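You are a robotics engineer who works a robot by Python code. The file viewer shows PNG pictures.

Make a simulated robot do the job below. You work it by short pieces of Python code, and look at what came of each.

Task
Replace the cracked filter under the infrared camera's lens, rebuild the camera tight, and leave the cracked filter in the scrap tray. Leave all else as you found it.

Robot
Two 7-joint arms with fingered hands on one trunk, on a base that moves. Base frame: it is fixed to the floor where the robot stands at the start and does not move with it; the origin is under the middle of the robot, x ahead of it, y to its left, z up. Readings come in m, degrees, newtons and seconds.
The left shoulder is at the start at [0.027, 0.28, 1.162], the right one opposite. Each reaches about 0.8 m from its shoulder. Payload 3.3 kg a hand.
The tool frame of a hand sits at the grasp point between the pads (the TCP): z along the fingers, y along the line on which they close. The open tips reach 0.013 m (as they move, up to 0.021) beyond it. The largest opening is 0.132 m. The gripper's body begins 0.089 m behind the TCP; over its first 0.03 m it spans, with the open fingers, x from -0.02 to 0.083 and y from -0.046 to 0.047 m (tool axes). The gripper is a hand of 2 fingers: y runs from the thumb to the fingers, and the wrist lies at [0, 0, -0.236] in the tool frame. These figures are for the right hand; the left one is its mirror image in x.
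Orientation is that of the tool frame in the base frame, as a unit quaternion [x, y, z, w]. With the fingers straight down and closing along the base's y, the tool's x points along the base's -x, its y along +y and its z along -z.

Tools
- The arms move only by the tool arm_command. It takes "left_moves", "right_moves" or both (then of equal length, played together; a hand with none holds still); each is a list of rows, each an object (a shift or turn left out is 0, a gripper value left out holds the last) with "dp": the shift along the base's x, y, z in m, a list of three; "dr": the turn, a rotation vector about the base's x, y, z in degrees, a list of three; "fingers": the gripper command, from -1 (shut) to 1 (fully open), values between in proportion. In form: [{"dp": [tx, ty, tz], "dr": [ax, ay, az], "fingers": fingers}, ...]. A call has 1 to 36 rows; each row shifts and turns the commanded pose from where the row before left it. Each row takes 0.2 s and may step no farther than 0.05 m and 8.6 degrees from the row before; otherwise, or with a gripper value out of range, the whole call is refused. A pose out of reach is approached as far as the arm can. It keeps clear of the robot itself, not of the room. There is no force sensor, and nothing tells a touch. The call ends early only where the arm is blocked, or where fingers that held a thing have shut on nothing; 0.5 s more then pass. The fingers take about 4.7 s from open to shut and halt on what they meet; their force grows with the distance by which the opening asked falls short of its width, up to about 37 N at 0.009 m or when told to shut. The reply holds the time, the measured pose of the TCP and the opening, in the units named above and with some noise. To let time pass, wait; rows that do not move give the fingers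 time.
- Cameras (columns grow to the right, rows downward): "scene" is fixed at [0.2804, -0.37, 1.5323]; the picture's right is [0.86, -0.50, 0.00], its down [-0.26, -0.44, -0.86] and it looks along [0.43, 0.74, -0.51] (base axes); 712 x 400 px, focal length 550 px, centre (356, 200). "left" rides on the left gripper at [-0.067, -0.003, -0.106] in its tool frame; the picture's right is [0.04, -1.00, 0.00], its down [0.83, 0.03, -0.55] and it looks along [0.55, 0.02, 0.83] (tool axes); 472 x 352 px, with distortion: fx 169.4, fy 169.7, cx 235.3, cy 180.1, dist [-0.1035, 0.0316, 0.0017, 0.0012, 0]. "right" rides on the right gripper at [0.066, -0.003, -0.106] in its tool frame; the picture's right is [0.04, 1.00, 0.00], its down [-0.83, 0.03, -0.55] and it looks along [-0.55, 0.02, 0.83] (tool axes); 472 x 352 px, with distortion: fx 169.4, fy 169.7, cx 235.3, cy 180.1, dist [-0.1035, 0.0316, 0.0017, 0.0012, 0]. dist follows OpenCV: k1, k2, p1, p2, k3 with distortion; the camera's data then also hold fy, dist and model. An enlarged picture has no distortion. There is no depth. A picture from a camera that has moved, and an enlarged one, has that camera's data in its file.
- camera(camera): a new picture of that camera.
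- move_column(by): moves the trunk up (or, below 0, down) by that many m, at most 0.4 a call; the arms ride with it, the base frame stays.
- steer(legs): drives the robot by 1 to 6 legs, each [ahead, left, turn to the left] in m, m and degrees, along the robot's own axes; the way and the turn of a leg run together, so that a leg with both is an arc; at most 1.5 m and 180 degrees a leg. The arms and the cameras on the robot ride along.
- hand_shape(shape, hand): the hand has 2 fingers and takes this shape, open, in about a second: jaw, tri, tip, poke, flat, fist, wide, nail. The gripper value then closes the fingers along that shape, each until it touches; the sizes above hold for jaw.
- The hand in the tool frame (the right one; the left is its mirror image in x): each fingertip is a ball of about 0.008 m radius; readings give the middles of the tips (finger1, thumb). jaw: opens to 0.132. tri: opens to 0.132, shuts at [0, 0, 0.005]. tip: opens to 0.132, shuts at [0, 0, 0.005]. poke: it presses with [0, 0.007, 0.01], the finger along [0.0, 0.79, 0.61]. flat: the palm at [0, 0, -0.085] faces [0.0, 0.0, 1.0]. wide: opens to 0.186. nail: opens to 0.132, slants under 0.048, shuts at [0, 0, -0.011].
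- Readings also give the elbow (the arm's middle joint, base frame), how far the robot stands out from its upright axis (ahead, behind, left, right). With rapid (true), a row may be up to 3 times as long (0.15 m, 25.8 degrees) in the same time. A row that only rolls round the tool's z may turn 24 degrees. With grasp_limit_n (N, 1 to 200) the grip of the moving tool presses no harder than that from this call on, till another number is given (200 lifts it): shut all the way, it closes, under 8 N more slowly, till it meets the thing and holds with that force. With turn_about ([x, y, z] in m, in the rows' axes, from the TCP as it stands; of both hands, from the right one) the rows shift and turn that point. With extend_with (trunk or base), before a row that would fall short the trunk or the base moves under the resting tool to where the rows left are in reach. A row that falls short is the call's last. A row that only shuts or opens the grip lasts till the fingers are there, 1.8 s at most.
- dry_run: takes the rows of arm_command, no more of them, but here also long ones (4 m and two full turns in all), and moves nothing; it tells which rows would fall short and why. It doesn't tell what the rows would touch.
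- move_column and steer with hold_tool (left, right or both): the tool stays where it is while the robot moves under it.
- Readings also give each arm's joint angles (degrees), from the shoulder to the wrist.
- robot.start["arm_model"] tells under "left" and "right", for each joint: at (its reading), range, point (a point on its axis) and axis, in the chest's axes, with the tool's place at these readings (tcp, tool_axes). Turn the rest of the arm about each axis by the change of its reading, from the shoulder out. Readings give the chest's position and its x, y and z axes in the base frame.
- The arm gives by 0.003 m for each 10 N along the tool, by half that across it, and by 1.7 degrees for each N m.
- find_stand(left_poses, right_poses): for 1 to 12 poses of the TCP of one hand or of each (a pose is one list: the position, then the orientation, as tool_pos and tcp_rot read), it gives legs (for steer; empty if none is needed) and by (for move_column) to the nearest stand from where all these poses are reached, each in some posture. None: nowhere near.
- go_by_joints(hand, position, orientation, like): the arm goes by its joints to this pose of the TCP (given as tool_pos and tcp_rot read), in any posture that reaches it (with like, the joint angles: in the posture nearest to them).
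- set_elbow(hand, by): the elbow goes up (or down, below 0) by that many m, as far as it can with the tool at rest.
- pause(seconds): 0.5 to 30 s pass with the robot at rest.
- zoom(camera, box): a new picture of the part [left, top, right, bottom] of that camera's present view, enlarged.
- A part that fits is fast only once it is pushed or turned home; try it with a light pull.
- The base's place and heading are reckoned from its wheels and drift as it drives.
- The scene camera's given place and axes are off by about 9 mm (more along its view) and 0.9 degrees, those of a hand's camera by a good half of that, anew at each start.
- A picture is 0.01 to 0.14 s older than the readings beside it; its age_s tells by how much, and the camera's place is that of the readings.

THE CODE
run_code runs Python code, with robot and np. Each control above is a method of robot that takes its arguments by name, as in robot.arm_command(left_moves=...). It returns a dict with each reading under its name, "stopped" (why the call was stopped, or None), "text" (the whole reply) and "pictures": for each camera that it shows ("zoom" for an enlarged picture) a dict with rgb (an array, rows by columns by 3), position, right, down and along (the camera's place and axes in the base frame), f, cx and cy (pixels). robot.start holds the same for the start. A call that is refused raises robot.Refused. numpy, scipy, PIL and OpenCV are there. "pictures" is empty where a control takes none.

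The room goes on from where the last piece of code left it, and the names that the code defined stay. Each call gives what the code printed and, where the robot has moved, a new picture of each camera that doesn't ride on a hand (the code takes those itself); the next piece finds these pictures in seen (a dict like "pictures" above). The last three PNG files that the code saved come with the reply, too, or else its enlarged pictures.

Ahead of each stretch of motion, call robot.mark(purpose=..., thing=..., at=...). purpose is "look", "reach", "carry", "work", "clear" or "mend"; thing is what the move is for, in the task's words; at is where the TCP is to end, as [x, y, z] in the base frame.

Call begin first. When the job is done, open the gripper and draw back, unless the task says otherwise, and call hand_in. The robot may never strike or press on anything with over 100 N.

Request:
begin()

```text
The code runs in /workdir/runs/start0.
clock: 0.0
left_tool_pos: [0.3897, 0.4115, 1.1334]
left_tcp_rot: [0.0, 1.0, -0.001, -0.001]
left_gripper_width: 0.1319
left_shape: jaw
left_fingertips: [[-0.0001, 0.0734, 0.0049], [0.0003, -0.0752, 0.0047]]
left_joint angles: [147.8, -3.1, 122.2, 75.9, 83.8, 59.7, -59.2]
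left_elbow: [0.2058, 0.2905, 1.3943]
right_tool_pos: [0.2845, 0.0154, 1.1508]
right_tcp_rot: [0.0, 1.0, -0.001, 0.0]
right_gripper_width: 0.1318
right_shape: jaw
right_fingertips: [[0.0004, 0.0745, 0.0047], [0.0001, -0.0739, 0.0049]]
right_joint angles: [154.6, -17.1, -103.9, 69.3, -83.9, 67.1, 82.2]
right_elbow: [0.1572, -0.1662, 1.3966]
trunk travel left (down, up): [-0.443, 0.318]
robot x, y, heading: [0.0004, 0.001, 0.4]
stands out: [0.481, 0.28, 0.497, 0.343]
chest position: [0.011, 0.0021, 1.1623]
chest axes: [[0.9993, -0.0001, -0.0386], [0.0, 1.0, -0.0017], [0.0386, 0.0017, 0.9993]]
at 0 s; pictures: scene
```

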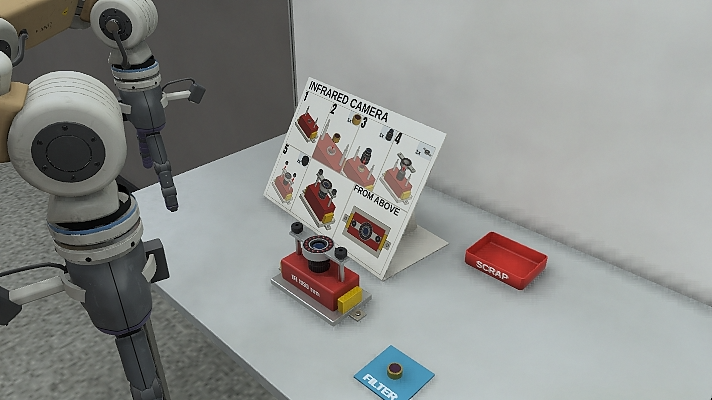

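```python
from PIL import Image
import json
def sv(p,name): Image.fromarray(p['rgb']).save(name)
print({k:v for k,v in robot.start.items() if k not in ('pictures','text')})
z1=robot.zoom(camera='scene',box=[255,65,455,290]); print(z1['text'])
sv(z1['pictures']['zoom'],'a.png')
z2=robot.zoom(camera='scene',box=[260,210,385,335]); sv(z2['pictures']['zoom'],'b.png')
z3=robot.zoom(camera='scene',box=[345,335,445,400]); sv(z3['pictures']['zoom'],'c.png')
print({k:(v if k!='rgb' else v.shape) for k,v in z2['pictures']['zoom'].items()})
```

```text
{'stopped': None, 'clock': 0.0, 'left_tool_pos': [0.3897, 0.4115, 1.1334], 'left_tcp_rot': [0.0, 1.0, -0.001, -0.001], 'left_gripper_width': 0.1319, 'left_shape': 'jaw', 'left_fingertips': [[-0.0001, 0.0734, 0.0049], [0.0003, -0.0752, 0.0047]], 'left_joint angles': [147.8, -3.1, 122.2, 75.9, 83.8, 59.7, -59.2], 'left_elbow': [0.2058, 0.2905, 1.3943], 'right_tool_pos': [0.2845, 0.0154, 1.1508], 'right_tcp_rot': [0.0, 1.0, -0.001, 0.0], 'right_gripper_width': 0.1318, 'right_shape': 'jaw', 'right_fingertips': [[0.0004, 0.0745, 0.0047], [0.0001, -0.0739, 0.0049]], 'right_joint angles': [154.6, -17.1, -103.9, 69.3, -83.9, 67.1, 82.2], 'right_elbow': [0.1572, -0.1662, 1.3966], 'trunk travel left (down, up)': [-0.443, 0.318], 'robot x, y, heading': [0.0004, 0.001, 0.4], 'stands out': [0.481, 0.28, 0.497, 0.343], 'chest position': [0.011, 0.0021, 1.1623], 'chest axes': [[0.9993, -0.0001, -0.0386], [0.0, 1.0, -0.0017], [0.0386, 0.0017, 0.9993]], 'arm_model': {'left': {'at': [147.77, -3.07, 122.21, 75.86, 83.81, 59.74, -59.21], 'range': [[-66.0, 170.0], [-23.0, 147.0], [-147.0, 147.0], [2.0, 144.0], [-84.0, 84.0], [-115.0, 115.0], [-172.0, 172.0]], 'point': [[0.0163, 0.2122, 0.0012], [0.0163, 0.2783, 0.0013], [0.0626, 0.2735, 0.0752], [0.1841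, 0.2862, 0.2409], [0.3123, 0.4385, 0.26], [0.3662, 0.4073, 0.2264], [0.3684, 0.4074, 0.1715]], 'axis': [[0.0001, -1.0, -0.0017], [-0.8476, -0.0009, 0.5307], [-0.5299, 0.0549, -0.8463], [-0.702, 0.5315, 0.4741], [-0.3977, 0.2597, -0.88], [0.5116, 0.8589, 0.0223], [-0.0404, -0.0018, 0.9992]], 'slides': [False, False, False, False, False, False, False], 'tcp': [0.3758, 0.4077, -0.0097], 'tool_axes': [[-0.9992, 0.0002, -0.0404], [0.0001, 1.0, 0.0019], [0.0404, 0.0018, -0.9992]]}, 'right': {'at': [154.58, -17.06, -103.87, 69.31, -83.93, 67.09, 82.16], 'range': [[-66.0, 170.0], [-23.0, 147.0], [-147.0, 147.0], [2.0, 144.0], [-84.0, 84.0], [-115.0, 115.0], [-172.0, 172.0]], 'point': [[0.0163, -0.2161, 0.0005], [0.0163, -0.2821, 0.0004], [0.0519, -0.2566, 0.076], [0.1377, -0.1708, 0.2422], [0.1937, 0.0201, 0.2629], [0.2594, 0.0113, 0.238], [0.2616, 0.0114, 0.183]], 'axis': [[0.0001, -1.0, -0.0017], [0.9045, 0.0008, -0.4264], [0.4076, 0.292, 0.8652], [-0.9082, 0.2285, 0.3507], [0.3476, -0.055, 0.936], [0.1359, 0.9907, 0.0078], [0.0409, 0.0022, -0.9992]], 'slides': [False, False, False, False, False, False, False], 'tcp': [0.2691, 0.0118, 0.0018], 'tool_axes': [[-0.9992, -0.0003, -0.0409], [-0.0004, 1.0, 0.0022], [0.0409, 0.0022, -0.9992]]}}}
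1.78 times; it has an f, cx and cy of its own
{'position': array([ 0.2804, -0.37  ,  1.5323]), 'right': array([ 0.8638, -0.5039,  0.    ]), 'down': array([-0.2571, -0.4407, -0.8601]), 'along': array([ 0.4334,  0.7429, -0.5102]), 'f': 1758.4, 'cx': 463.2, 'cy': -32.0, 'age_s': 0.099, 'rgb': (400, 712, 3)}
at 0 s; pictures: a.png, b.png, c.png
```

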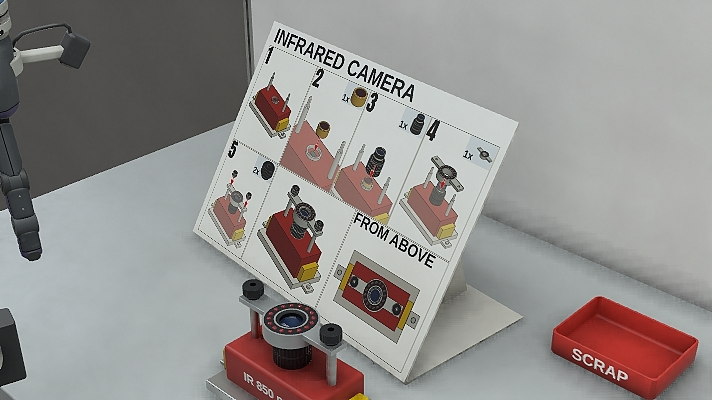

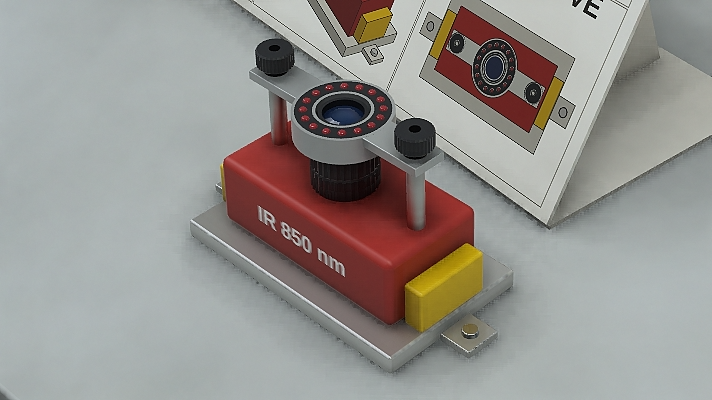

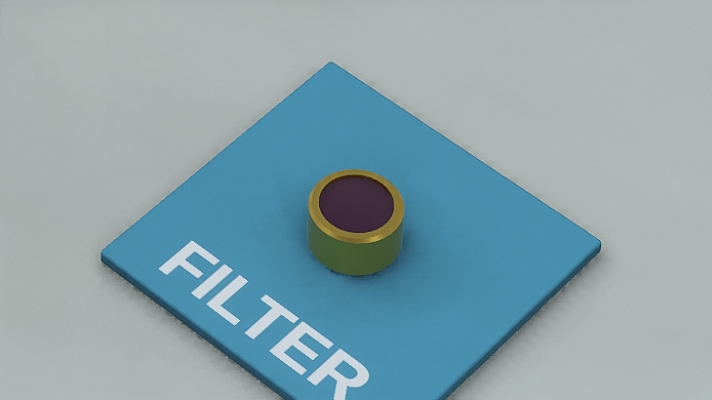

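```python
def zm(box,name,camera='scene',scale=1.6):
    z=robot.zoom(camera=camera,box=box); p=z['pictures']['zoom']
    im=Image.fromarray(p['rgb']); im=im.resize((int(im.width*scale),int(im.height*scale)),Image.LANCZOS); im.save(name); return p
zm([285,90,375,175],'a.png');zm([340,120,440,205],'b.png');zm([262,140,355,232],'c.png')
```

```text
at 0 s; pictures: a.png, b.png, c.png
```

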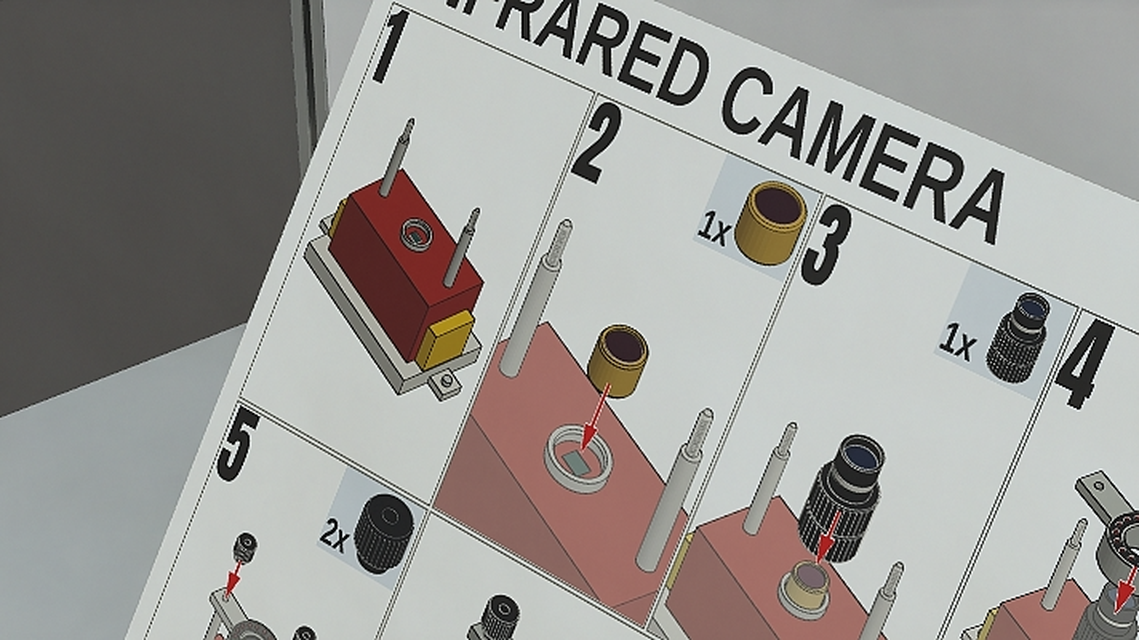

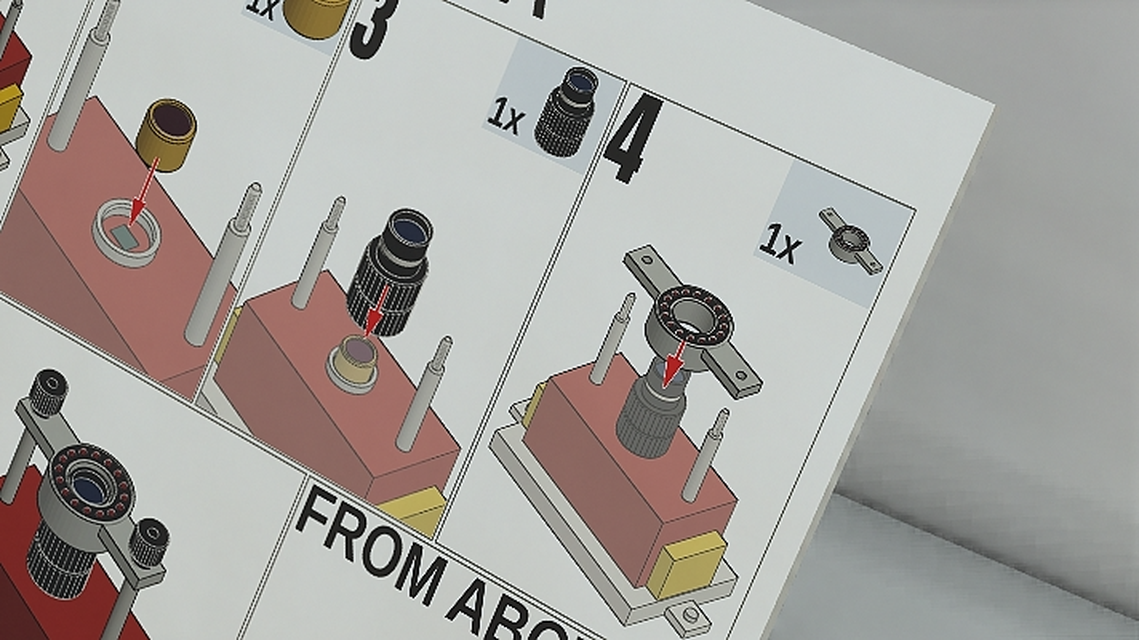

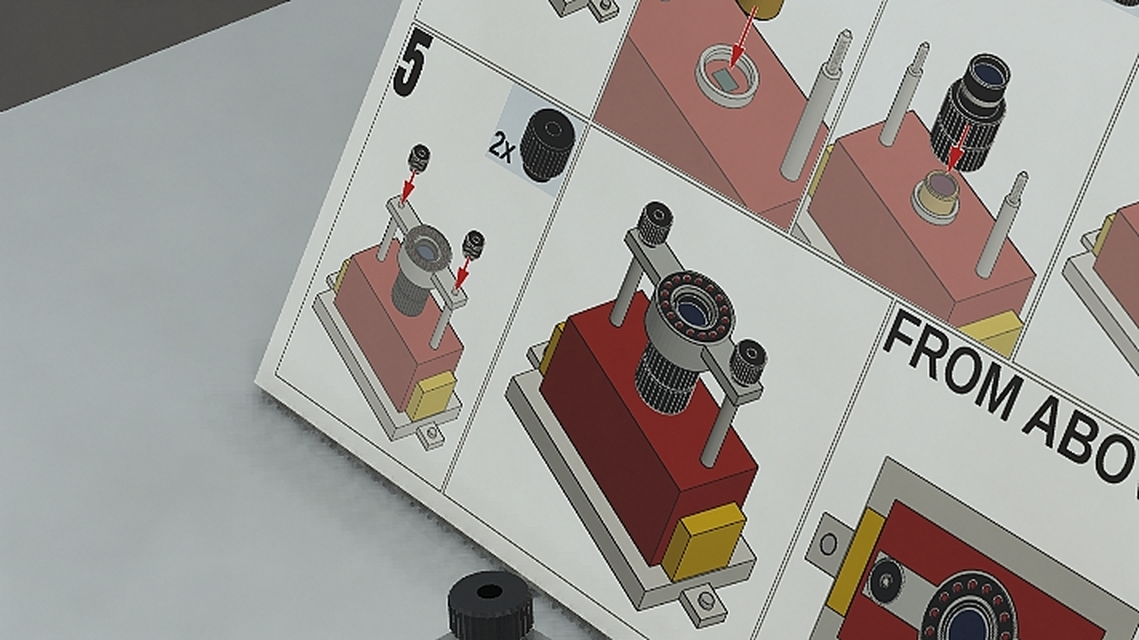

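```python
S0=robot.camera(camera='scene')['pictures']['scene']
L0=robot.camera(camera='left')['pictures']['left']
R0=robot.camera(camera='right')['pictures']['right']
def up(p,name,s=2):
    im=Image.fromarray(p['rgb']); im.resize((int(im.width*s),int(im.height*s)),Image.LANCZOS).save(name)
up(S0,'a.png');up(L0,'b.png');up(R0,'c.png')
for p in (L0,R0): print({k:(v if k!='rgb' else v.shape) for k,v in p.items()})
```

```text
{'position': array([0.4572, 0.4081, 1.2394]), 'right': array([-4.020e-02, -9.992e-01,  8.000e-04]), 'down': array([-0.8315,  0.0339,  0.5545]), 'along': array([-0.5541,  0.0216, -0.8322]), 'f': 169.4, 'cx': 235.3, 'cy': 180.1, 'fy': 169.7, 'dist': array([-0.1035,  0.0316,  0.0017,  0.0012,  0.    ]), 'model': 'radial', 'age_s': 0.033, 'rgb': (352, 472, 3)}
{'position': array([0.217 , 0.0122, 1.2562]), 'right': array([-4.010e-02,  9.992e-01, -7.000e-04]), 'down': array([0.8327, 0.0339, 0.5526]), 'along': array([ 0.5523,  0.0216, -0.8334]), 'f': 169.4, 'cx': 235.3, 'cy': 180.1, 'fy': 169.7, 'dist': array([-0.1035,  0.0316,  0.0017,  0.0012,  0.    ]), 'model': 'radial', 'age_s': 0.049, 'rgb': (352, 472, 3)}
at 0 s; pictures: a.png, b.png, c.png
```

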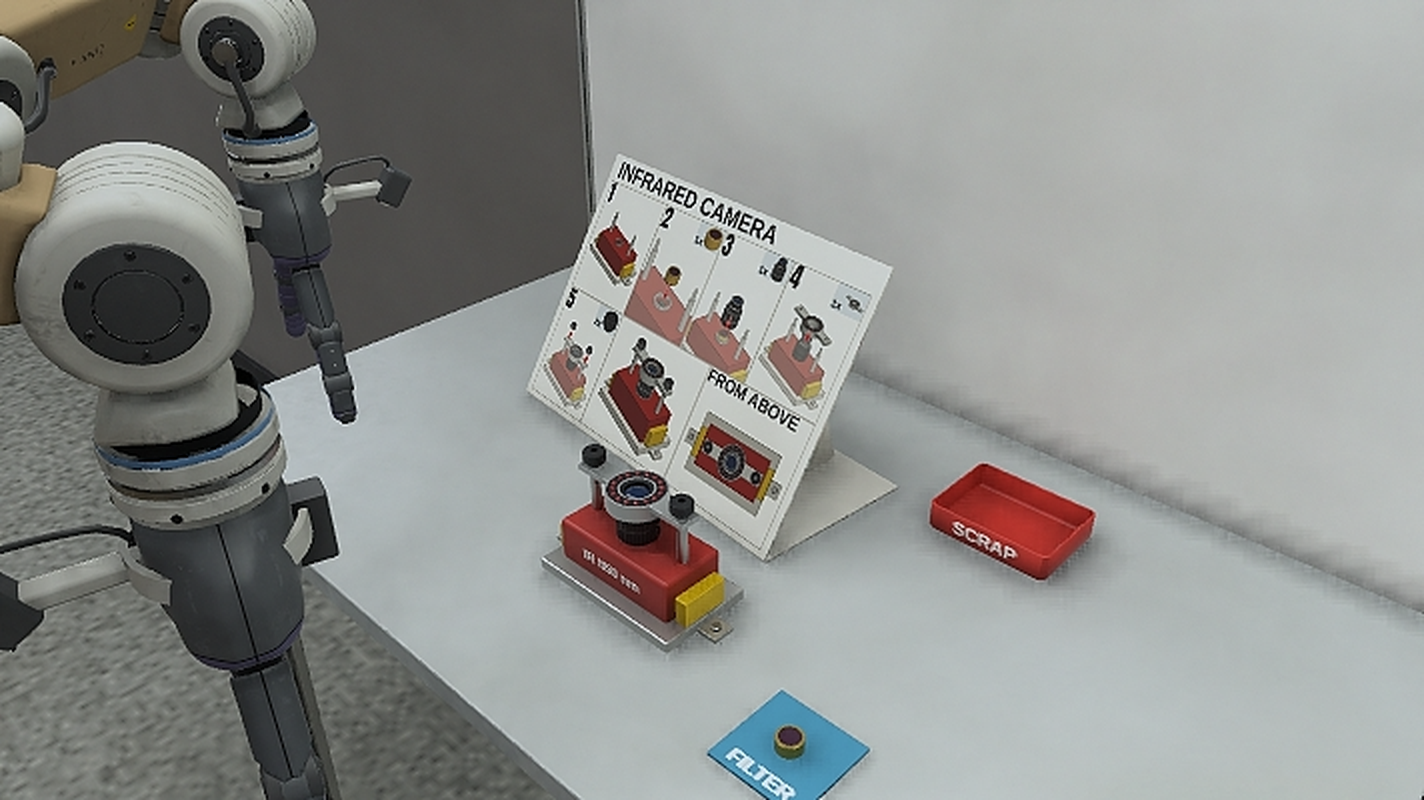

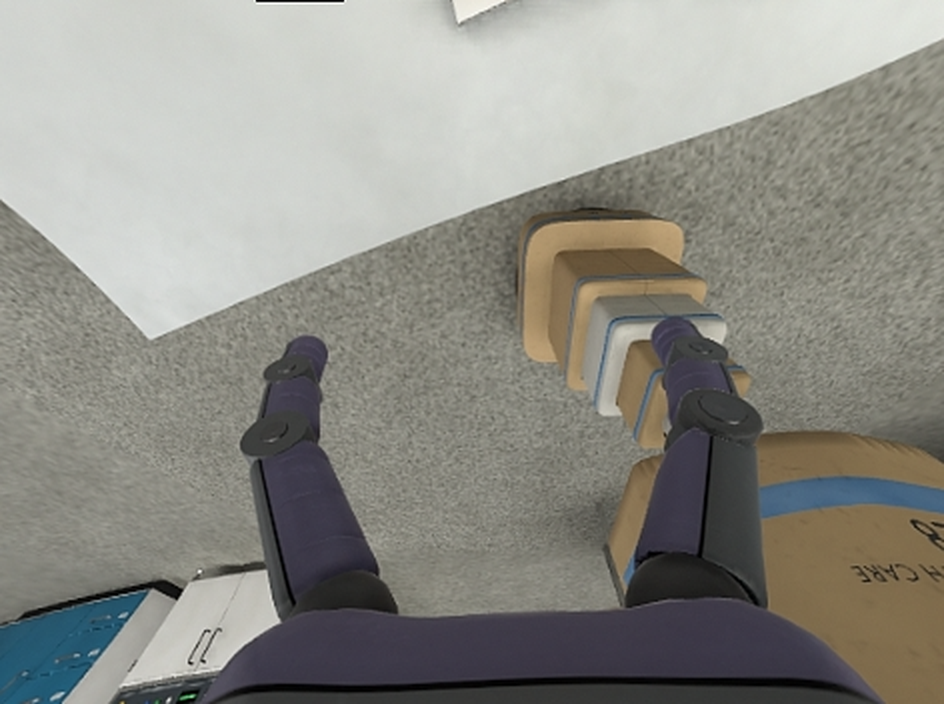

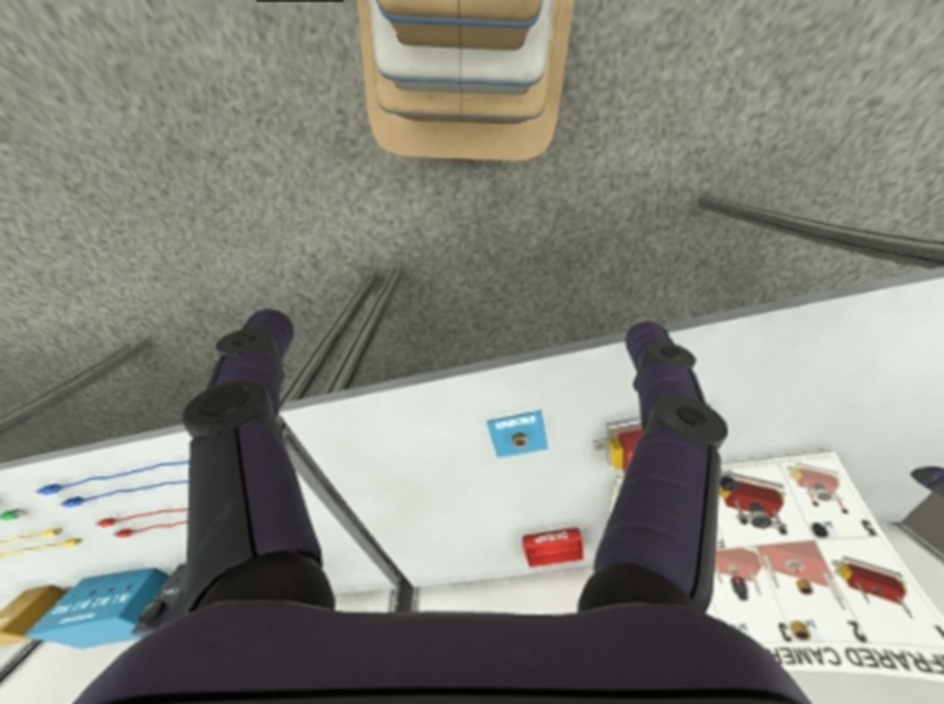

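```python
import cv2
from scipy.spatial.transform import Rotation as Rot
def ray(p,u,v):
    if 'dist' in p and p.get('dist') is not None:
        K=np.array([[p['f'],0,p['cx']],[0,p.get('fy',p['f']),p['cy']],[0,0,1.]])
        xy=cv2.undistortPointsIter(np.array([[[u,v]]],float),K,np.array(p['dist'],float),None,None,(cv2.TERM_CRITERIA_COUNT|cv2.TERM_CRITERIA_EPS,100,1e-9))[0,0]
    else: xy=np.array([(u-p['cx'])/p['f'],(v-p['cy'])/p.get('fy',p['f'])])
    d=np.array(p['along'])+xy[0]*np.array(p['right'])+xy[1]*np.array(p['down'])
    return np.array(p['position'],float),d/np.linalg.norm(d)
def proj(p,X):
    X=np.atleast_2d(np.array(X,float))-np.array(p['position'])
    c=np.stack([X@np.array(p['right']),X@np.array(p['down']),X@np.array(p['along'])],1)
    x=c[:,0]/c[:,2];y=c[:,1]/c[:,2]
    if 'dist' in p and p.get('dist') is not None:
        k1,k2,p1,p2,k3=p['dist'];r2=x*x+y*y;s=1+k1*r2+k2*r2**2+k3*r2**3
        x,y=x*s+2*p1*x*y+p2*(r2+2*x*x),y*s+p1*(r2+2*y*y)+2*p2*x*y
    return np.stack([p['cx']+p['f']*x,p['cy']+p.get('fy',p['f'])*y],1)
def tri(*rs):
    A=np.zeros((3,3));b=np.zeros(3)
    for o,d in rs:
        M=np.eye(3)-np.outer(d,d);A+=M;b+=M@o
    X=np.linalg.solve(A,b)
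    return X,[float(np.linalg.norm(np.cross(X-o,d))) for o,d in rs]
def onz(p,u,v,z):
    o,d=ray(p,u,v);return o+d*(z-o[2])/d[2]
np.set_printoptions(precision=4,suppress=True)
pa=zm([230,190,330,250],'a.png','right',1.5);pb=zm([245,250,305,295],'b.png','right',1.5)
print({k:(v if k!='rgb' else v.shape) for k,v in pa.items()})
print(tri(ray(S0,395,368),ray(R0,260,220)))
print(tri(ray(S0,391,345),ray(R0,273.5,224)))
print(tri(ray(S0,435,375),ray(R0,248.5,228.5)))
print(tri(ray(S0,354,376.5),ray(R0,270.5,205)))
print(tri(ray(S0,264,195),ray(L0,229.5,12)))
```

```text
{'position': array([0.217 , 0.0122, 1.2562]), 'right': array([-0.0401,  0.9992, -0.0007]), 'down': array([0.8327, 0.0339, 0.5526]), 'along': array([ 0.5523,  0.0216, -0.8334]), 'f': 767.6, 'cx': 24.4, 'cy': -11.8, 'age_s': 0.049, 'rgb': (351, 472, 3)}
(array([0.6306, 0.1127, 0.872 ]), [0.005915822364520521, 0.005915822364520483])
(array([0.6578, 0.1639, 0.8628]), [0.005395052816423822, 0.005395052816424031])
(array([0.6834, 0.0791, 0.8617]), [0.00423169044112069, 0.004231690441120684])
(array([0.5729, 0.1395, 0.8611]), [0.005065274200488752, 0.005065274200488791])
(array([0.5262, 0.4062, 1.0605]), [0.02547817398930283, 0.025478173989302997])
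at 0 s; pictures: a.png, b.png
```

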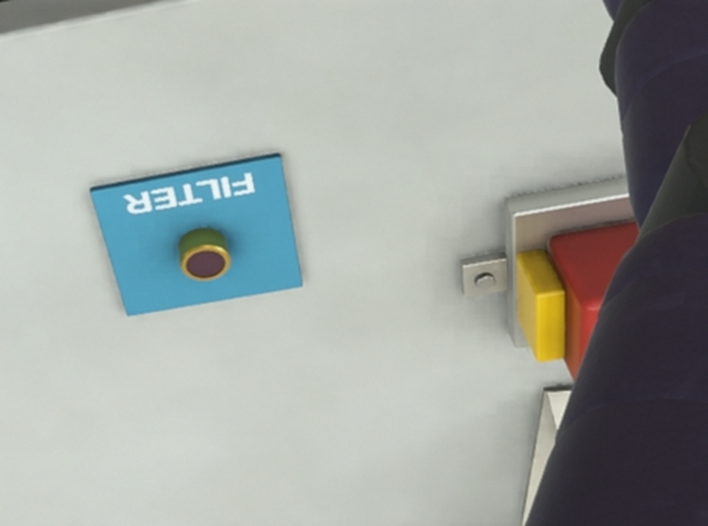

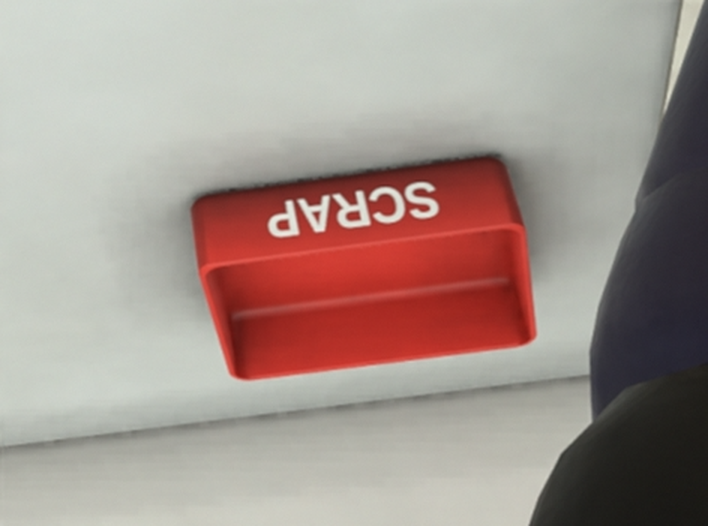

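```python
ZT=0.858
pz=z2['pictures']['zoom']
for n,(u,v) in dict(baseL=(192,235),baseF=(391,372),baseR=(512,285),tab=(468,356)).items(): print(n,onz(pz,u,v,ZT))
print('tabscrew',tri(ray(pz,470,329),ray(pa,485/1.5,281/1.5)))
print('yellow top far',tri(ray(pz,482,253),ray(pa,538/1.5,360/1.5)))
for n,(u,v) in dict(sheetL=(264,195),sheetR=(382,279),sheetback=(448,243),trayFL=(466,262),trayFR=(521,290),trayBR=(546,267),edge1=(160,285),edge2=(285,398),edgeL1=(140,190),edgeL2=(280,136),back1=(430,186),back2=(700,303)).items(): print(n,onz(S0,u,v,ZT))
for z in (0.96,0.97,0.98,0.99,1.0):
    a=onz(pz,274,47,z);b=onz(pz,415,128,z);print(z,a,b,np.linalg.norm(a-b),(a+b)/2)
pzz=zm([282,212,358,280],'a.png',scale=2)
```

```text
baseL [0.5552 0.4231 0.858 ]
baseF [0.6032 0.261  0.858 ]
baseR [0.697  0.2883 0.858 ]
tab [0.6455 0.2506 0.858 ]
tabscrew (array([0.6492, 0.255 , 0.8655]), [0.005222021420861232, 0.005222021420861258])
yellow top far (array([0.6698, 0.2764, 0.8954]), [0.004877096209354111, 0.00487709620935407])
sheetL [0.6711 0.7458 0.858 ]
sheetR [0.7456 0.3275 0.858 ]
sheetback [0.9318 0.3586 0.858 ]
trayFL [0.9215 0.2877 0.858 ]
trayFR [0.9543 0.1679 0.858 ]
trayBR [1.0486 0.1945 0.858 ]
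edge1 [0.3701 0.5257 0.858 ]
edge2 [0.4688 0.1638 0.858 ]
edgeL1 [0.4147 0.9239 0.858 ]
edgeL2 [0.8459 1.0507 0.858 ]
back1 [1.0486 0.5777 0.858 ]
back2 [ 1.2103 -0.0237  0.858 ]
0.96 [0.6234 0.4405 0.96  ] [0.6561 0.3269 0.96  ] 0.1182389560324036 [0.6397 0.3837 0.96  ]
0.97 [0.6174 0.4264 0.97  ] [0.6496 0.3148 0.97  ] 0.1161729249991623 [0.6335 0.3706 0.97  ]
0.98 [0.6114 0.4122 0.98  ] [0.643  0.3026 0.98  ] 0.11410689396592087 [0.6272 0.3574 0.98  ]
0.99 [0.6054 0.3981 0.99  ] [0.6364 0.2904 0.99  ] 0.11204086293267954 [0.6209 0.3442 0.99  ]
1.0 [0.5994 0.3839 1.    ] [0.6299 0.2782 1.    ] 0.10997483189943813 [0.6146 0.3311 1.    ]
at 0 s; pictures: a.png
```

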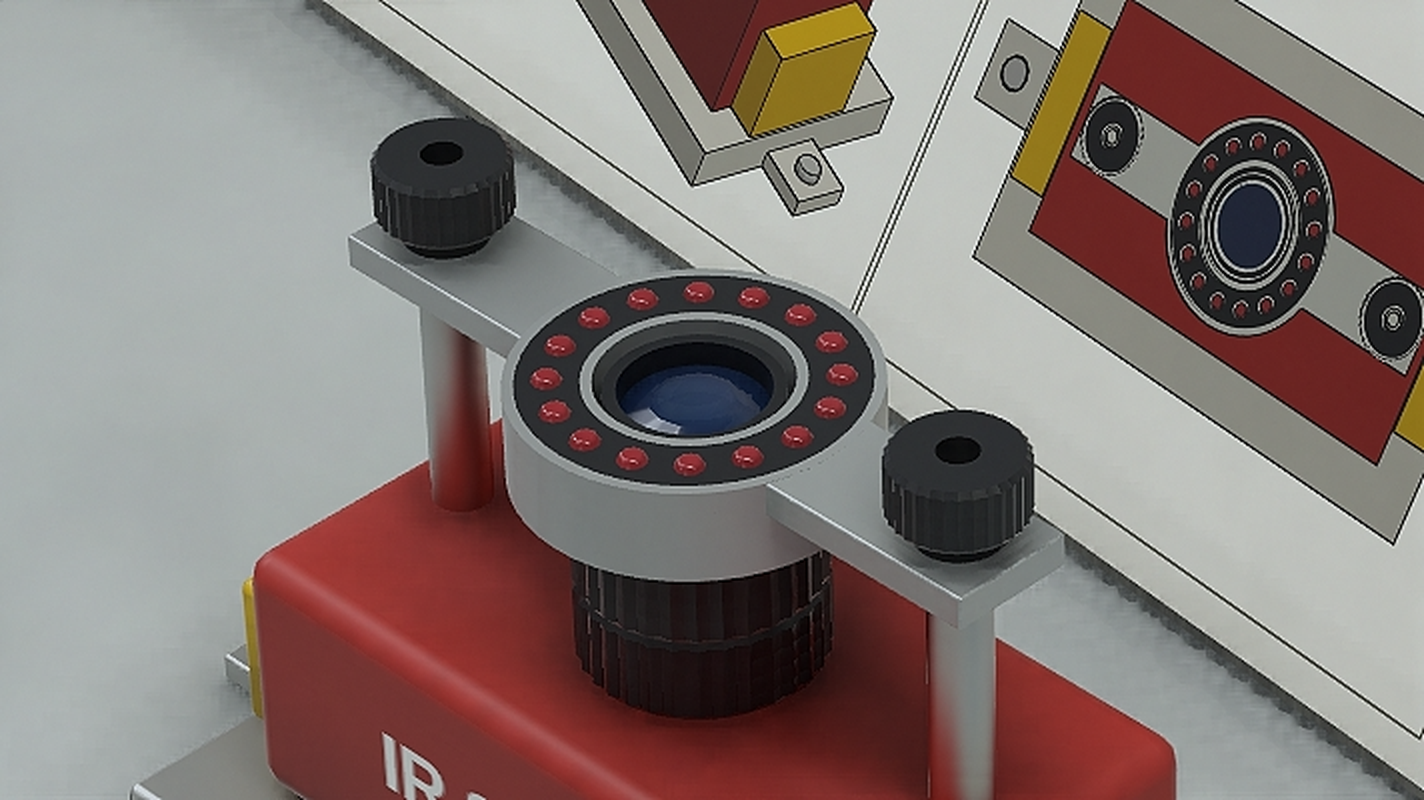

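```python
zm([120,120,210,220],'a.png',scale=1.6)
zm([80,140,180,240],'b.png','right',2)
zm([300,140,400,240],'c.png','left',2)
th=np.radians(16);EX=np.array([np.cos(th),np.sin(th),0]);EY=np.array([-np.sin(th),np.cos(th),0])
def Rdown(yaw): return Rot.from_euler('z',yaw,degrees=True)*Rot.from_quat([0,1,0,0])
def pose(p,R): return list(map(float,p))+list(map(float,R.as_quat()))
Rt=Rot.from_rotvec(-EY*np.radians(35))*Rdown(16)
P=[pose([0.611,0.412,0.975],Rdown(16)),pose([0.643,0.303,0.975],Rdown(16)),pose([0.627,0.357,1.06],Rdown(106)),pose([0.63,0.113,0.87],Rdown(16)),pose([0.975,0.235,0.88],Rt)]
print(robot.find_stand(right_poses=P)['text'])
print(robot.find_stand(left_poses=P)['text'])
print(robot.find_stand(right_poses=P[:4])['text'])
print(robot.find_stand(right_poses=P[:4]+[pose([0.975,0.235,0.88],Rdown(16))])['text'])
for n,(u,v) in dict(baseFL=(275,76),baseFR=(190,74),leg1=(351,101),leg2=(193,137),leg3=(75,171)).items(): print(n,onz(R0,u,v,0),onz(R0,u,v,0.25))
```

```text
legs: [[0.3, 0.375, 0.0], [0.0, 0.0, 15.0]]
by: 0.0
legs: [[0.3, -0.075, 0.0], [0.0, 0.0, -15.0]]
by: 0.0
legs: [[0.225, 0.45, 0.0]]
by: 0.0
legs: [[0.375, 0.0, 0.0], [0.0, 0.0, 90.0]]
by: 0.2
baseFL [0.2253 0.2702 0.    ] [0.2236 0.2188 0.25  ]
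baseFR [ 0.234  -0.2837  0.    ] [ 0.2306 -0.2249  0.25  ]
leg1 [0.3399 0.8398 0.    ] [0.3155 0.6751 0.25  ]
leg2 [ 0.6646 -0.2974  0.    ] [ 0.5755 -0.2358  0.25  ]
leg3 [ 1.0055 -1.4472  0.    ] [ 0.8486 -1.1568  0.25  ]
at 0 s; pictures: scene, a.png, b.png, c.png
```

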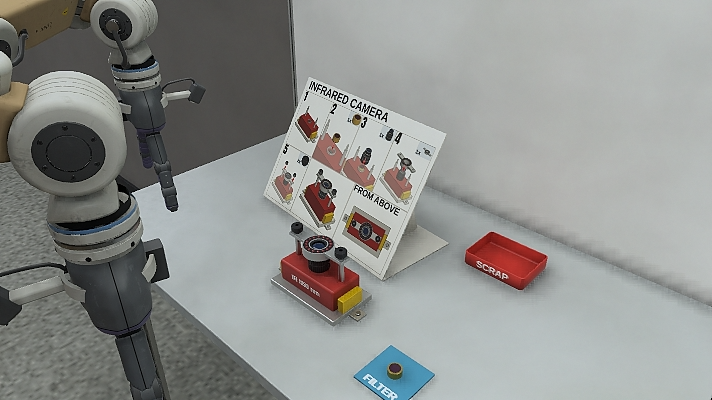

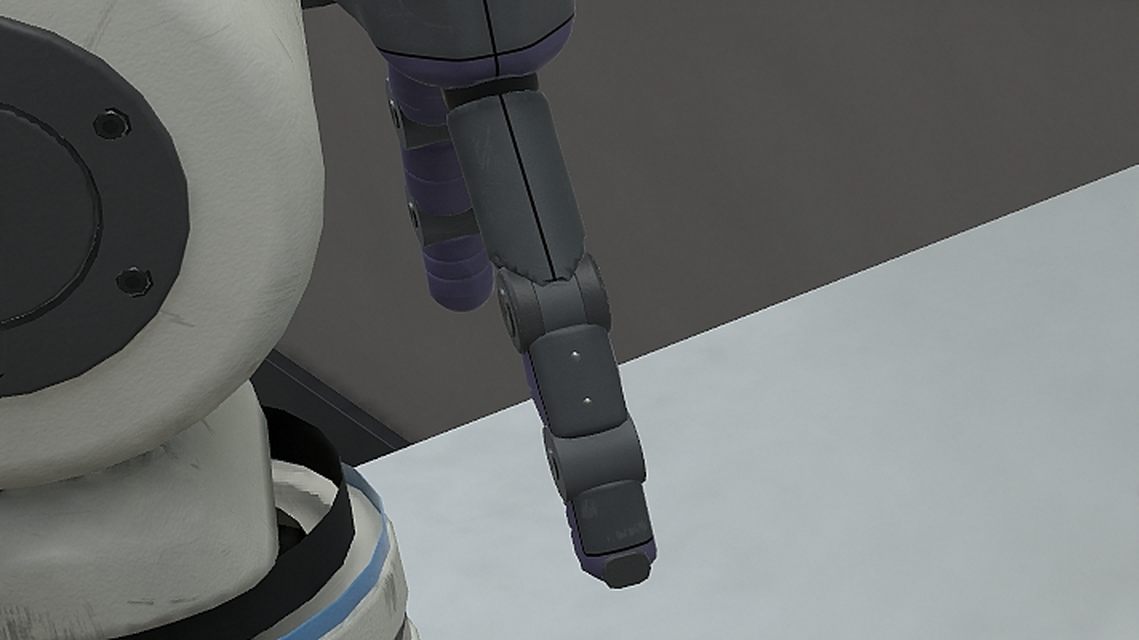

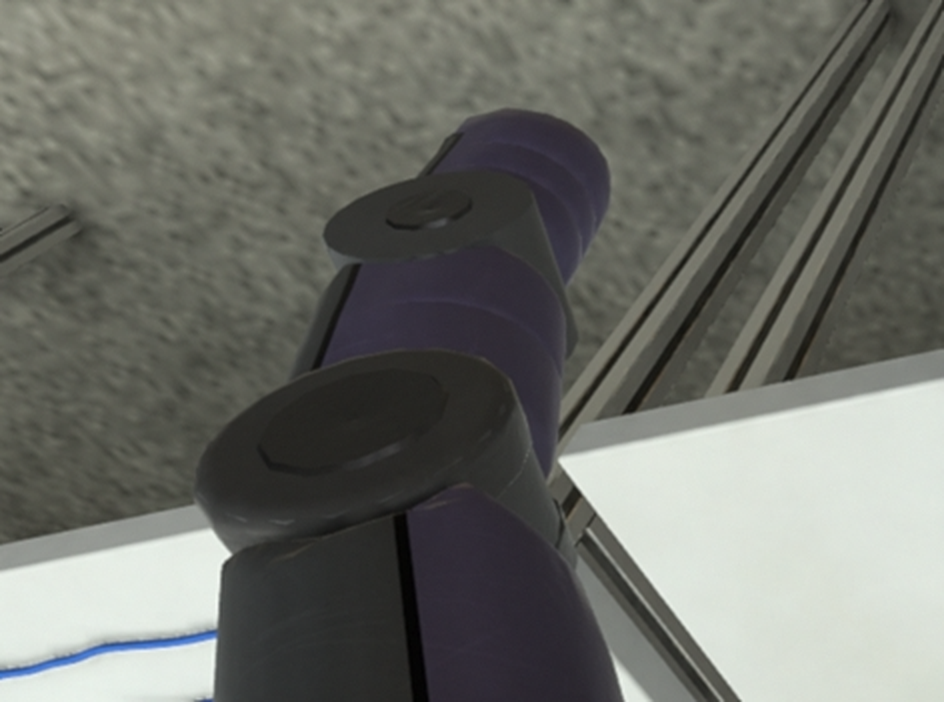

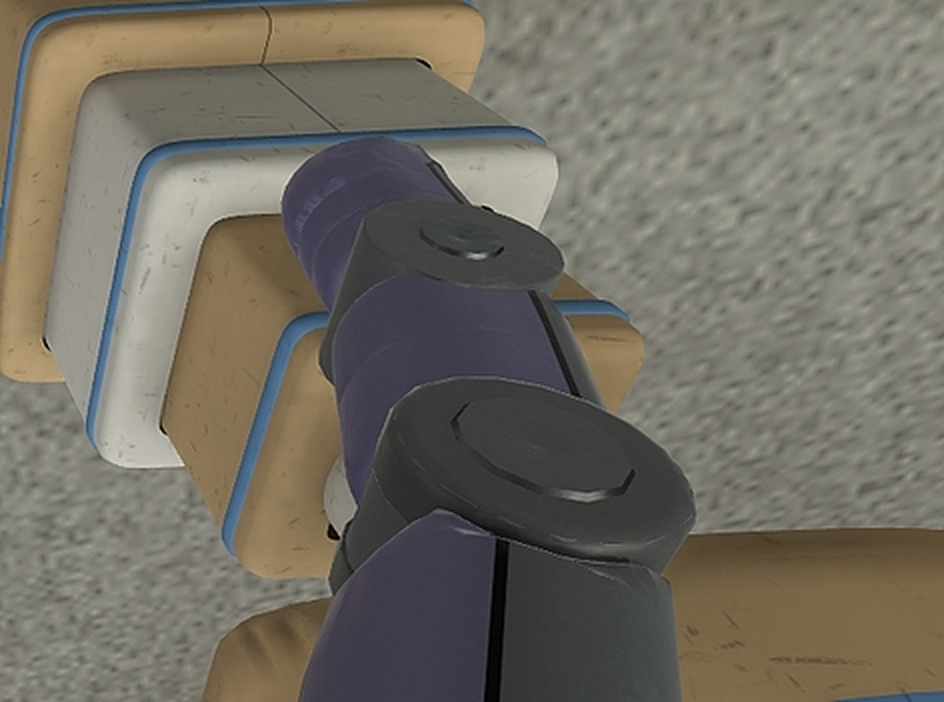

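```python
from scipy.optimize import least_squares
AM=robot.start['arm_model']
def fk(q,h='right',pts=False):
    m=AM[h];R=np.eye(3);t=np.zeros(3);P=[]
    for i in range(7):
        a=np.array(m['axis'][i]);a/=np.linalg.norm(a);p=np.array(m['point'][i])
        P.append(R@p+t)
        Ri=Rot.from_rotvec(a*np.radians(q[i]-m['at'][i])).as_matrix()
        t=t+R@(p-Ri@p);R=R@Ri
    X=R@np.array(m['tcp'])+t;A=R@np.array(m['tool_axes']).T
    return (X,A,P) if pts else (X,A)
for h in ('right','left'):
    m=AM[h];print(np.linalg.norm(np.diff(np.array(m['point']+[m['tcp']]),axis=0),axis=1))
q=np.array(AM['right']['at'])
for e in (2,15,30,45,60,90,120,144):
    q[3]=e;X,A,P=fk(q,pts=True);print(e,np.linalg.norm(P[5]-P[1]))
zm([250,90,472,352],'a.png','left',2)
zm([170,0,300,90],'b.png','right',2)
```

```text
[0.066  0.0874 0.2058 0.2    0.0708 0.055  0.1814]
[0.0661 0.0873 0.2059 0.2    0.0708 0.0549 0.1814]
2 0.5025626064724984
15 0.5048968351079914
30 0.49991406483285233
45 0.4868056205056804
60 0.4658317176619495
90 0.4021611664980805
120 0.314524538242481
144 0.23368131878769124
at 0 s; pictures: a.png, b.png
```

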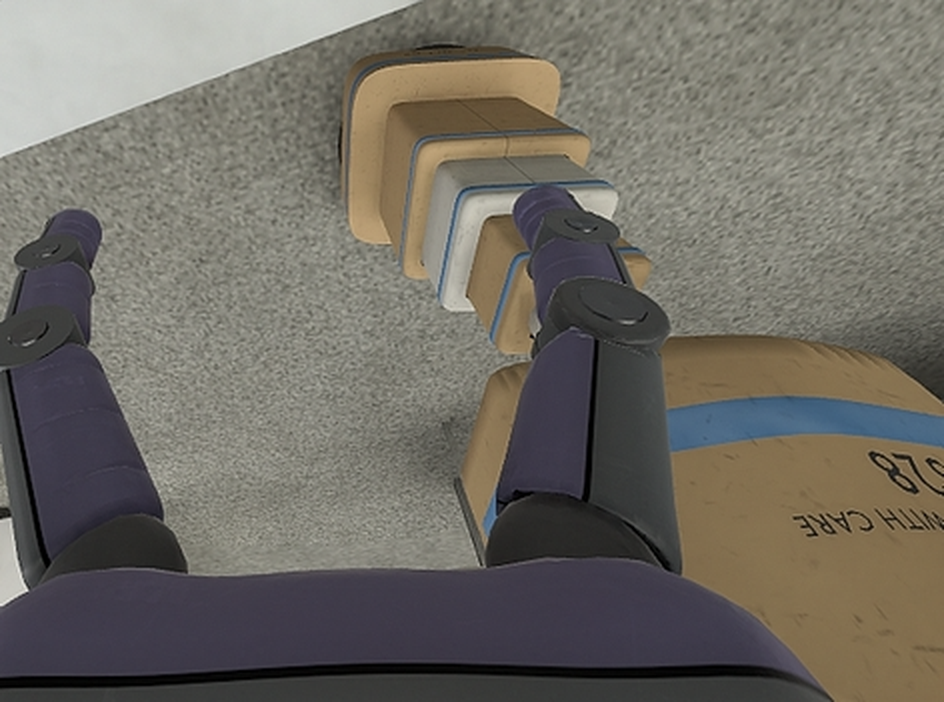

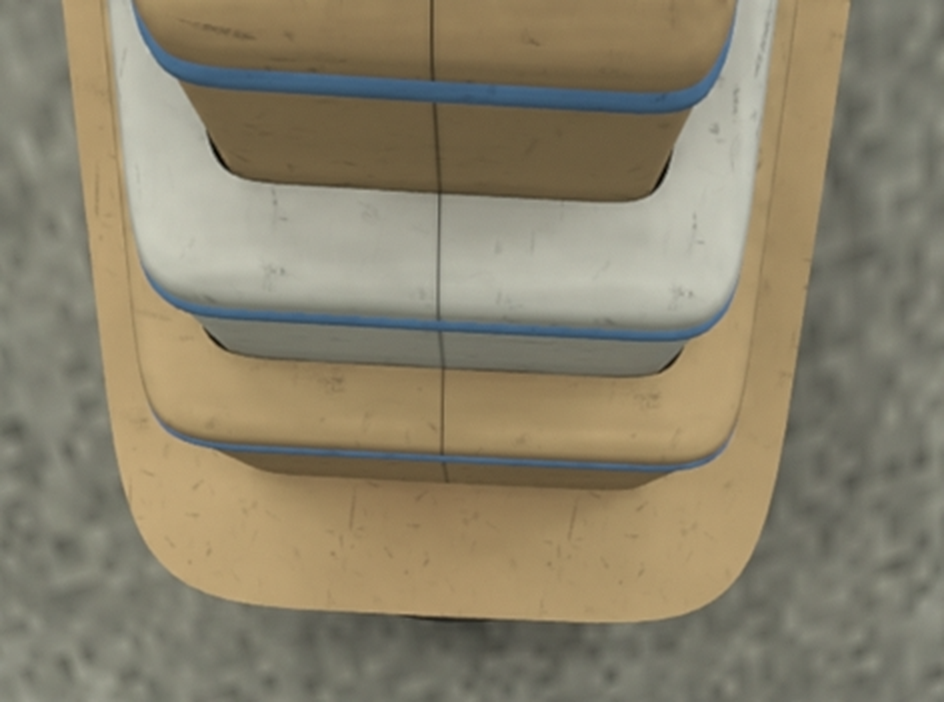

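```python
def ony(p,u,v,y):
    o,d=ray(p,u,v);return o+d*(y-o[1])/d[1]
for u,v in [(646,277),(649,315),(620,250),(595,215)]: print(ony(L0,u/2,v/2,0))
print(tri(ray(L0,646/2,277/2),ray(R0,461/2,119/2)),tri(ray(L0,649/2,315/2),ray(R0,460/2,83/2)),tri(ray(L0,655/2,372/2),ray(R0,532/2,20/2)))
print(tri(ray(L0,660/2,460/2),ray(R0,532/2,20/2)))
for u,v in [(850,440),(900,460),(800,432)]: print('chest',ony(L0,u/2,v/2,0),ony(L0,u/2,v/2,0.1))
CH=np.array(robot.start['chest axes']).T;CP=np.array(robot.start['chest position'])
def ik(p,R,bx,by,hd,dz,h='right',q0=None,n=8):
    Rb=Rot.from_euler('z',hd,degrees=True).as_matrix();C=Rb@CH;c=Rb@CP+[bx,by,dz]
    pl=C.T@(np.array(p)-c);Rl=C.T@R.as_matrix();rg=np.array(AM[h]['range']);mid=rg.mean(1);hw=(rg[:,1]-rg[:,0])/2
    def f(q):
        X,A=fk(q,h);return np.r_[(X-pl)*1000,Rot.from_matrix(A.T@Rl).as_rotvec()*300,(((q-mid)/hw)**4)[:6]*0.5]
    q0=np.clip(np.array(AM[h]['at'] if q0 is None else q0),rg[:,0]+1,rg[:,1]-1)
    r=least_squares(f,q0,bounds=(rg[:,0],rg[:,1]))
    X,A,P=fk(r.x,h,True)
    return r.x.round(0),round(float(np.linalg.norm(r.fun[:6])),1),(C@P[3]+c).round(2)
Rt=Rot.from_rotvec(-EY*np.radians(45))*Rdown(16)
T=[([0.611,0.412,0.975],Rdown(16)),([0.643,0.303,0.975],Rdown(16)),([0.627,0.357,1.05],Rdown(16)),([0.63,0.113,0.87],Rdown(16)),([0.975,0.235,0.88],Rt)]
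for ex,ey,dz in [(0.33,0.28,0),(0.33,0.28,0.08),(0.33,0.2,0),(0.33,0.2,0.08),(0.33,0.2,0.2)]:
    b=EX*ex+EY*ey;print(ex,ey,dz)
    for p,R in T: print('  ',*ik(p,R,b[0],b[1],16,dz))
```

```text
[0.1716 0.     0.4775]
[0.098  0.     0.5325]
[0.187 0.    0.303]
[0.2364 0.     0.0576]
(array([ 0.1696, -0.008 ,  0.4654]), [0.0029462722288860705, 0.002946272228886068]) (array([ 0.1114, -0.0038,  0.5372]), [0.012749571171148987, 0.012749571171149008]) (array([0.0843, 0.0773, 0.7387]), [0.0005486486582325548, 0.0005486486582326025])
(array([0.0841, 0.0983, 0.8971]), [0.05619619025492122, 0.056196190254921195])
chest [ 0.1771 -0.      1.0014] [0.2457 0.1    1.0597]
chest [0.1913 0.     1.039 ] [0.2565 0.1    1.0881]
chest [0.1428 0.     0.9565] [0.2199 0.1    1.0258]
0.33 0.28 0
   [ 129.   -4. -115.   91.  -62.   37.   95.] 0.0 [0.56 0.21 1.33]
   [ 131.   16. -119.  106.  -64.   31.   88.] 0.0 [0.58 0.11 1.33]
   [ 141.    5. -118.   94.  -63.   47.   88.] 0.0 [0.54 0.15 1.37]
   [ 121.   55. -125.  127.  -71.    6.   69.] 0.0 [ 0.57 -0.07  1.24]
   [ 71.  33. -63.  63. -45. -34.   2.] 0.0 [0.62 0.03 1.08]
0.33 0.28 0.08
   [ 116.   -4. -116.   91.  -62.   24.   95.] 0.0 [0.59 0.22 1.35]
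   [ 118.   17. -119.  107.  -63.   18.   88.] 0.0 [0.61 0.11 1.36]
   [ 129.    7. -117.  100.  -62.   33.   93.] 0.0 [0.58 0.16 1.41]
   [ 100.   55. -119.  120.  -68.   -7.   63.] 0.0 [ 0.59 -0.07  1.25]
   [ 57.  27. -51.  54. -31. -34. -20.] 0.0 [0.6  0.05 1.1 ]
0.33 0.2 0
   [ 128.  -20. -117.   71.  -61.   45.   94.] 0.0 [0.54 0.2  1.31]
   [ 130.    3. -116.   96.  -62.   35.   94.] 0.0 [0.59 0.1  1.33]
   [ 140.  -10. -118.   80.  -62.   53.   91.] 0.0 [0.54 0.15 1.36]
   [ 117.   39. -121.  130.  -66.    6.   87.] 0.0 [ 0.63 -0.07  1.25]
   [ 62.  21. -44.  63. -44. -52. -11.] 0.0 [0.63 0.01 1.04]
0.33 0.2 0.08
   [ 114.  -20. -116.   71.  -65.   30.   93.] 0.0 [0.57 0.21 1.33]
   [ 117.    2. -117.   97.  -62.   22.   94.] 0.0 [0.62 0.11 1.35]
   [ 128.   -8. -115.   86.  -62.   37.   95.] 0.0 [0.58 0.15 1.4 ]
   [ 100.   38. -120.  122.  -66.   -8.   81.] 0.0 [ 0.64 -0.07  1.26]
   [ 60.  20. -60.  55. -29. -40. -11.] 0.0 [0.62 0.02 1.11]
0.33 0.2 0.2
   [  91.  -22. -115.   57.  -69.   12.   82.] 0.0 [0.58 0.22 1.35]
   [  96.    1. -117.   87.  -64.    5.   86.] 0.0 [0.64 0.12 1.37]
   [ 108.   -9. -116.   84.  -64.   18.   93.] 0.0 [0.61 0.16 1.43]
   [  72.   37. -109.  103.  -62.  -22.   62.] 0.0 [ 0.63 -0.07  1.27]
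   [  64.   -2. -147.   12.  -10.    1.   58.] 11.5 [0.59 0.11 1.2 ]
at 0 s; pictures: none, as the robot has not moved
```

```python
def zp(box,camera='scene'): return robot.zoom(camera=camera,box=[float(b) for b in box])['pictures']['zoom']
REF=dict(cam=zp([260,213,379,280]),camlow=zp([260,262,379,329]),fil=zp([335,333,454,400]),tray=zp([446,228,565,295]),sheet=zp([250,60,470,290]))
robot.mark(purpose='reach',thing='infrared camera',at=[0.531,0.449,1.15])
r=robot.steer(legs=[[0.311,0.315,15.6]]);print(r['text'])
R1=robot.camera(camera='right')['pictures']['right'];up(R1,'a.png')
```

```text
clock: 3.7
left_tool_pos: [0.5015, 0.8564, 1.1353]
left_tcp_rot: [-0.151, 0.989, -0.001, 0.0]
left_gripper_width: 0.1319
left_shape: jaw
left_fingertips: [[-0.0001, 0.0734, 0.0049], [0.0003, -0.0752, 0.0047]]
left_joint angles: [147.8, -3.2, 122.2, 76.0, 83.9, 59.8, -59.1]
left_elbow: [0.3635, 0.6855, 1.3963]
right_tool_pos: [0.5171, 0.447, 1.1507]
right_tcp_rot: [-0.15, 0.989, 0.0, 0.0]
right_gripper_width: 0.1318
right_shape: jaw
right_fingertips: [[0.0004, 0.0745, 0.0047], [0.0001, -0.0739, 0.0049]]
right_joint angles: [159.6, -14.1, -110.5, 77.5, -62.9, 71.6, 97.6]
right_elbow: [0.4442, 0.217, 1.4133]
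trunk travel left (down, up): [-0.444, 0.317]
robot x, y, heading: [0.2558, 0.3503, 17.3]
stands out: [0.48, 0.308, 0.496, 0.342]
chest position: [0.2627, 0.3536, 1.1617]
chest axes: [[0.954, 0.2975, -0.0379], [-0.2978, 0.9546, -0.0009], [0.0359, 0.0122, 0.9993]]
at 4 s; pictures: scene, a.png
```

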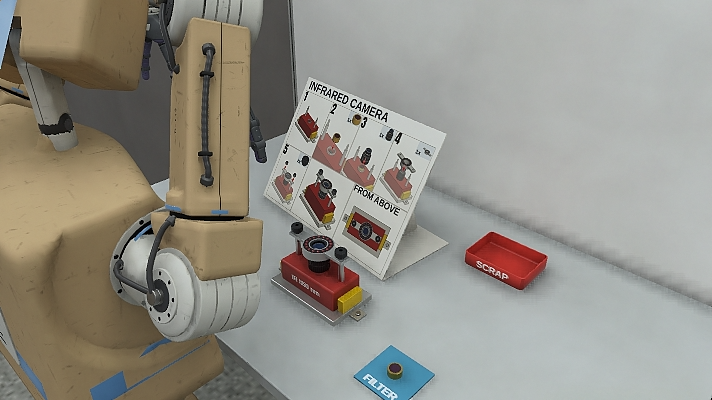

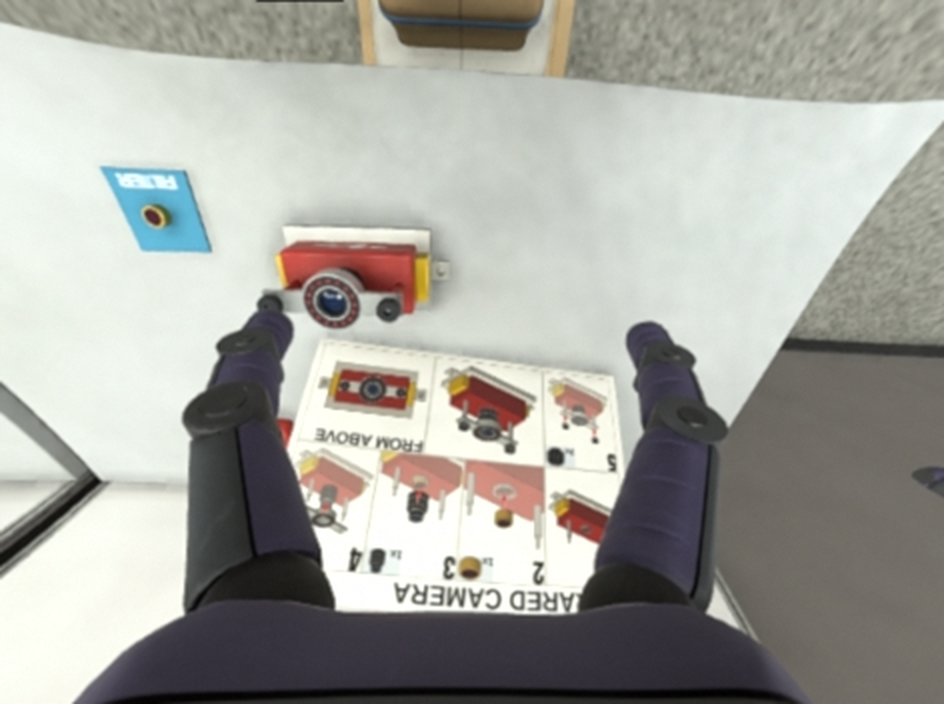

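```python
c=robot.camera(camera='right');print([k for k in c]);print(c['text'])
for i in range(4):
    c=robot.camera(camera='right');p=c['pictures']['right'];print(p['position'],p['along'],p['right'],c.get('right_tool_pos'),c.get('right_tcp_rot'))
V1=zm([122,100,230,180],'a.png','right',2.5)
V1f=zm([45,78,115,130],'b.png','right',2.5)
up(REF['cam'],'c.png',2)
print({k:(v if k!='rgb' else v.shape) for k,v in V1.items()})
```

```text
['stopped', 'text', 'taken', 'pictures']
taken
[0.4555 0.4243 1.2571] [ 0.5197  0.1849 -0.8341] [-0.3363  0.9418 -0.0007] None None
[0.4555 0.4243 1.2571] [ 0.5197  0.1849 -0.8341] [-0.3363  0.9418 -0.0007] None None
[0.4555 0.4243 1.2571] [ 0.5197  0.1849 -0.8341] [-0.3363  0.9418 -0.0007] None None
[0.4555 0.4243 1.2571] [ 0.5197  0.1849 -0.8341] [-0.3363  0.9418 -0.0007] None None
{'position': array([0.4555, 0.4243, 1.2571]), 'right': array([-0.3363,  0.9418, -0.0007]), 'down': array([0.7854, 0.2808, 0.5516]), 'along': array([ 0.5197,  0.1849, -0.8341]), 'f': 689.6, 'cx': 493.5, 'cy': 349.8, 'age_s': 0.045, 'rgb': (351, 472, 3)}
at 4 s; pictures: a.png, b.png, c.png
```

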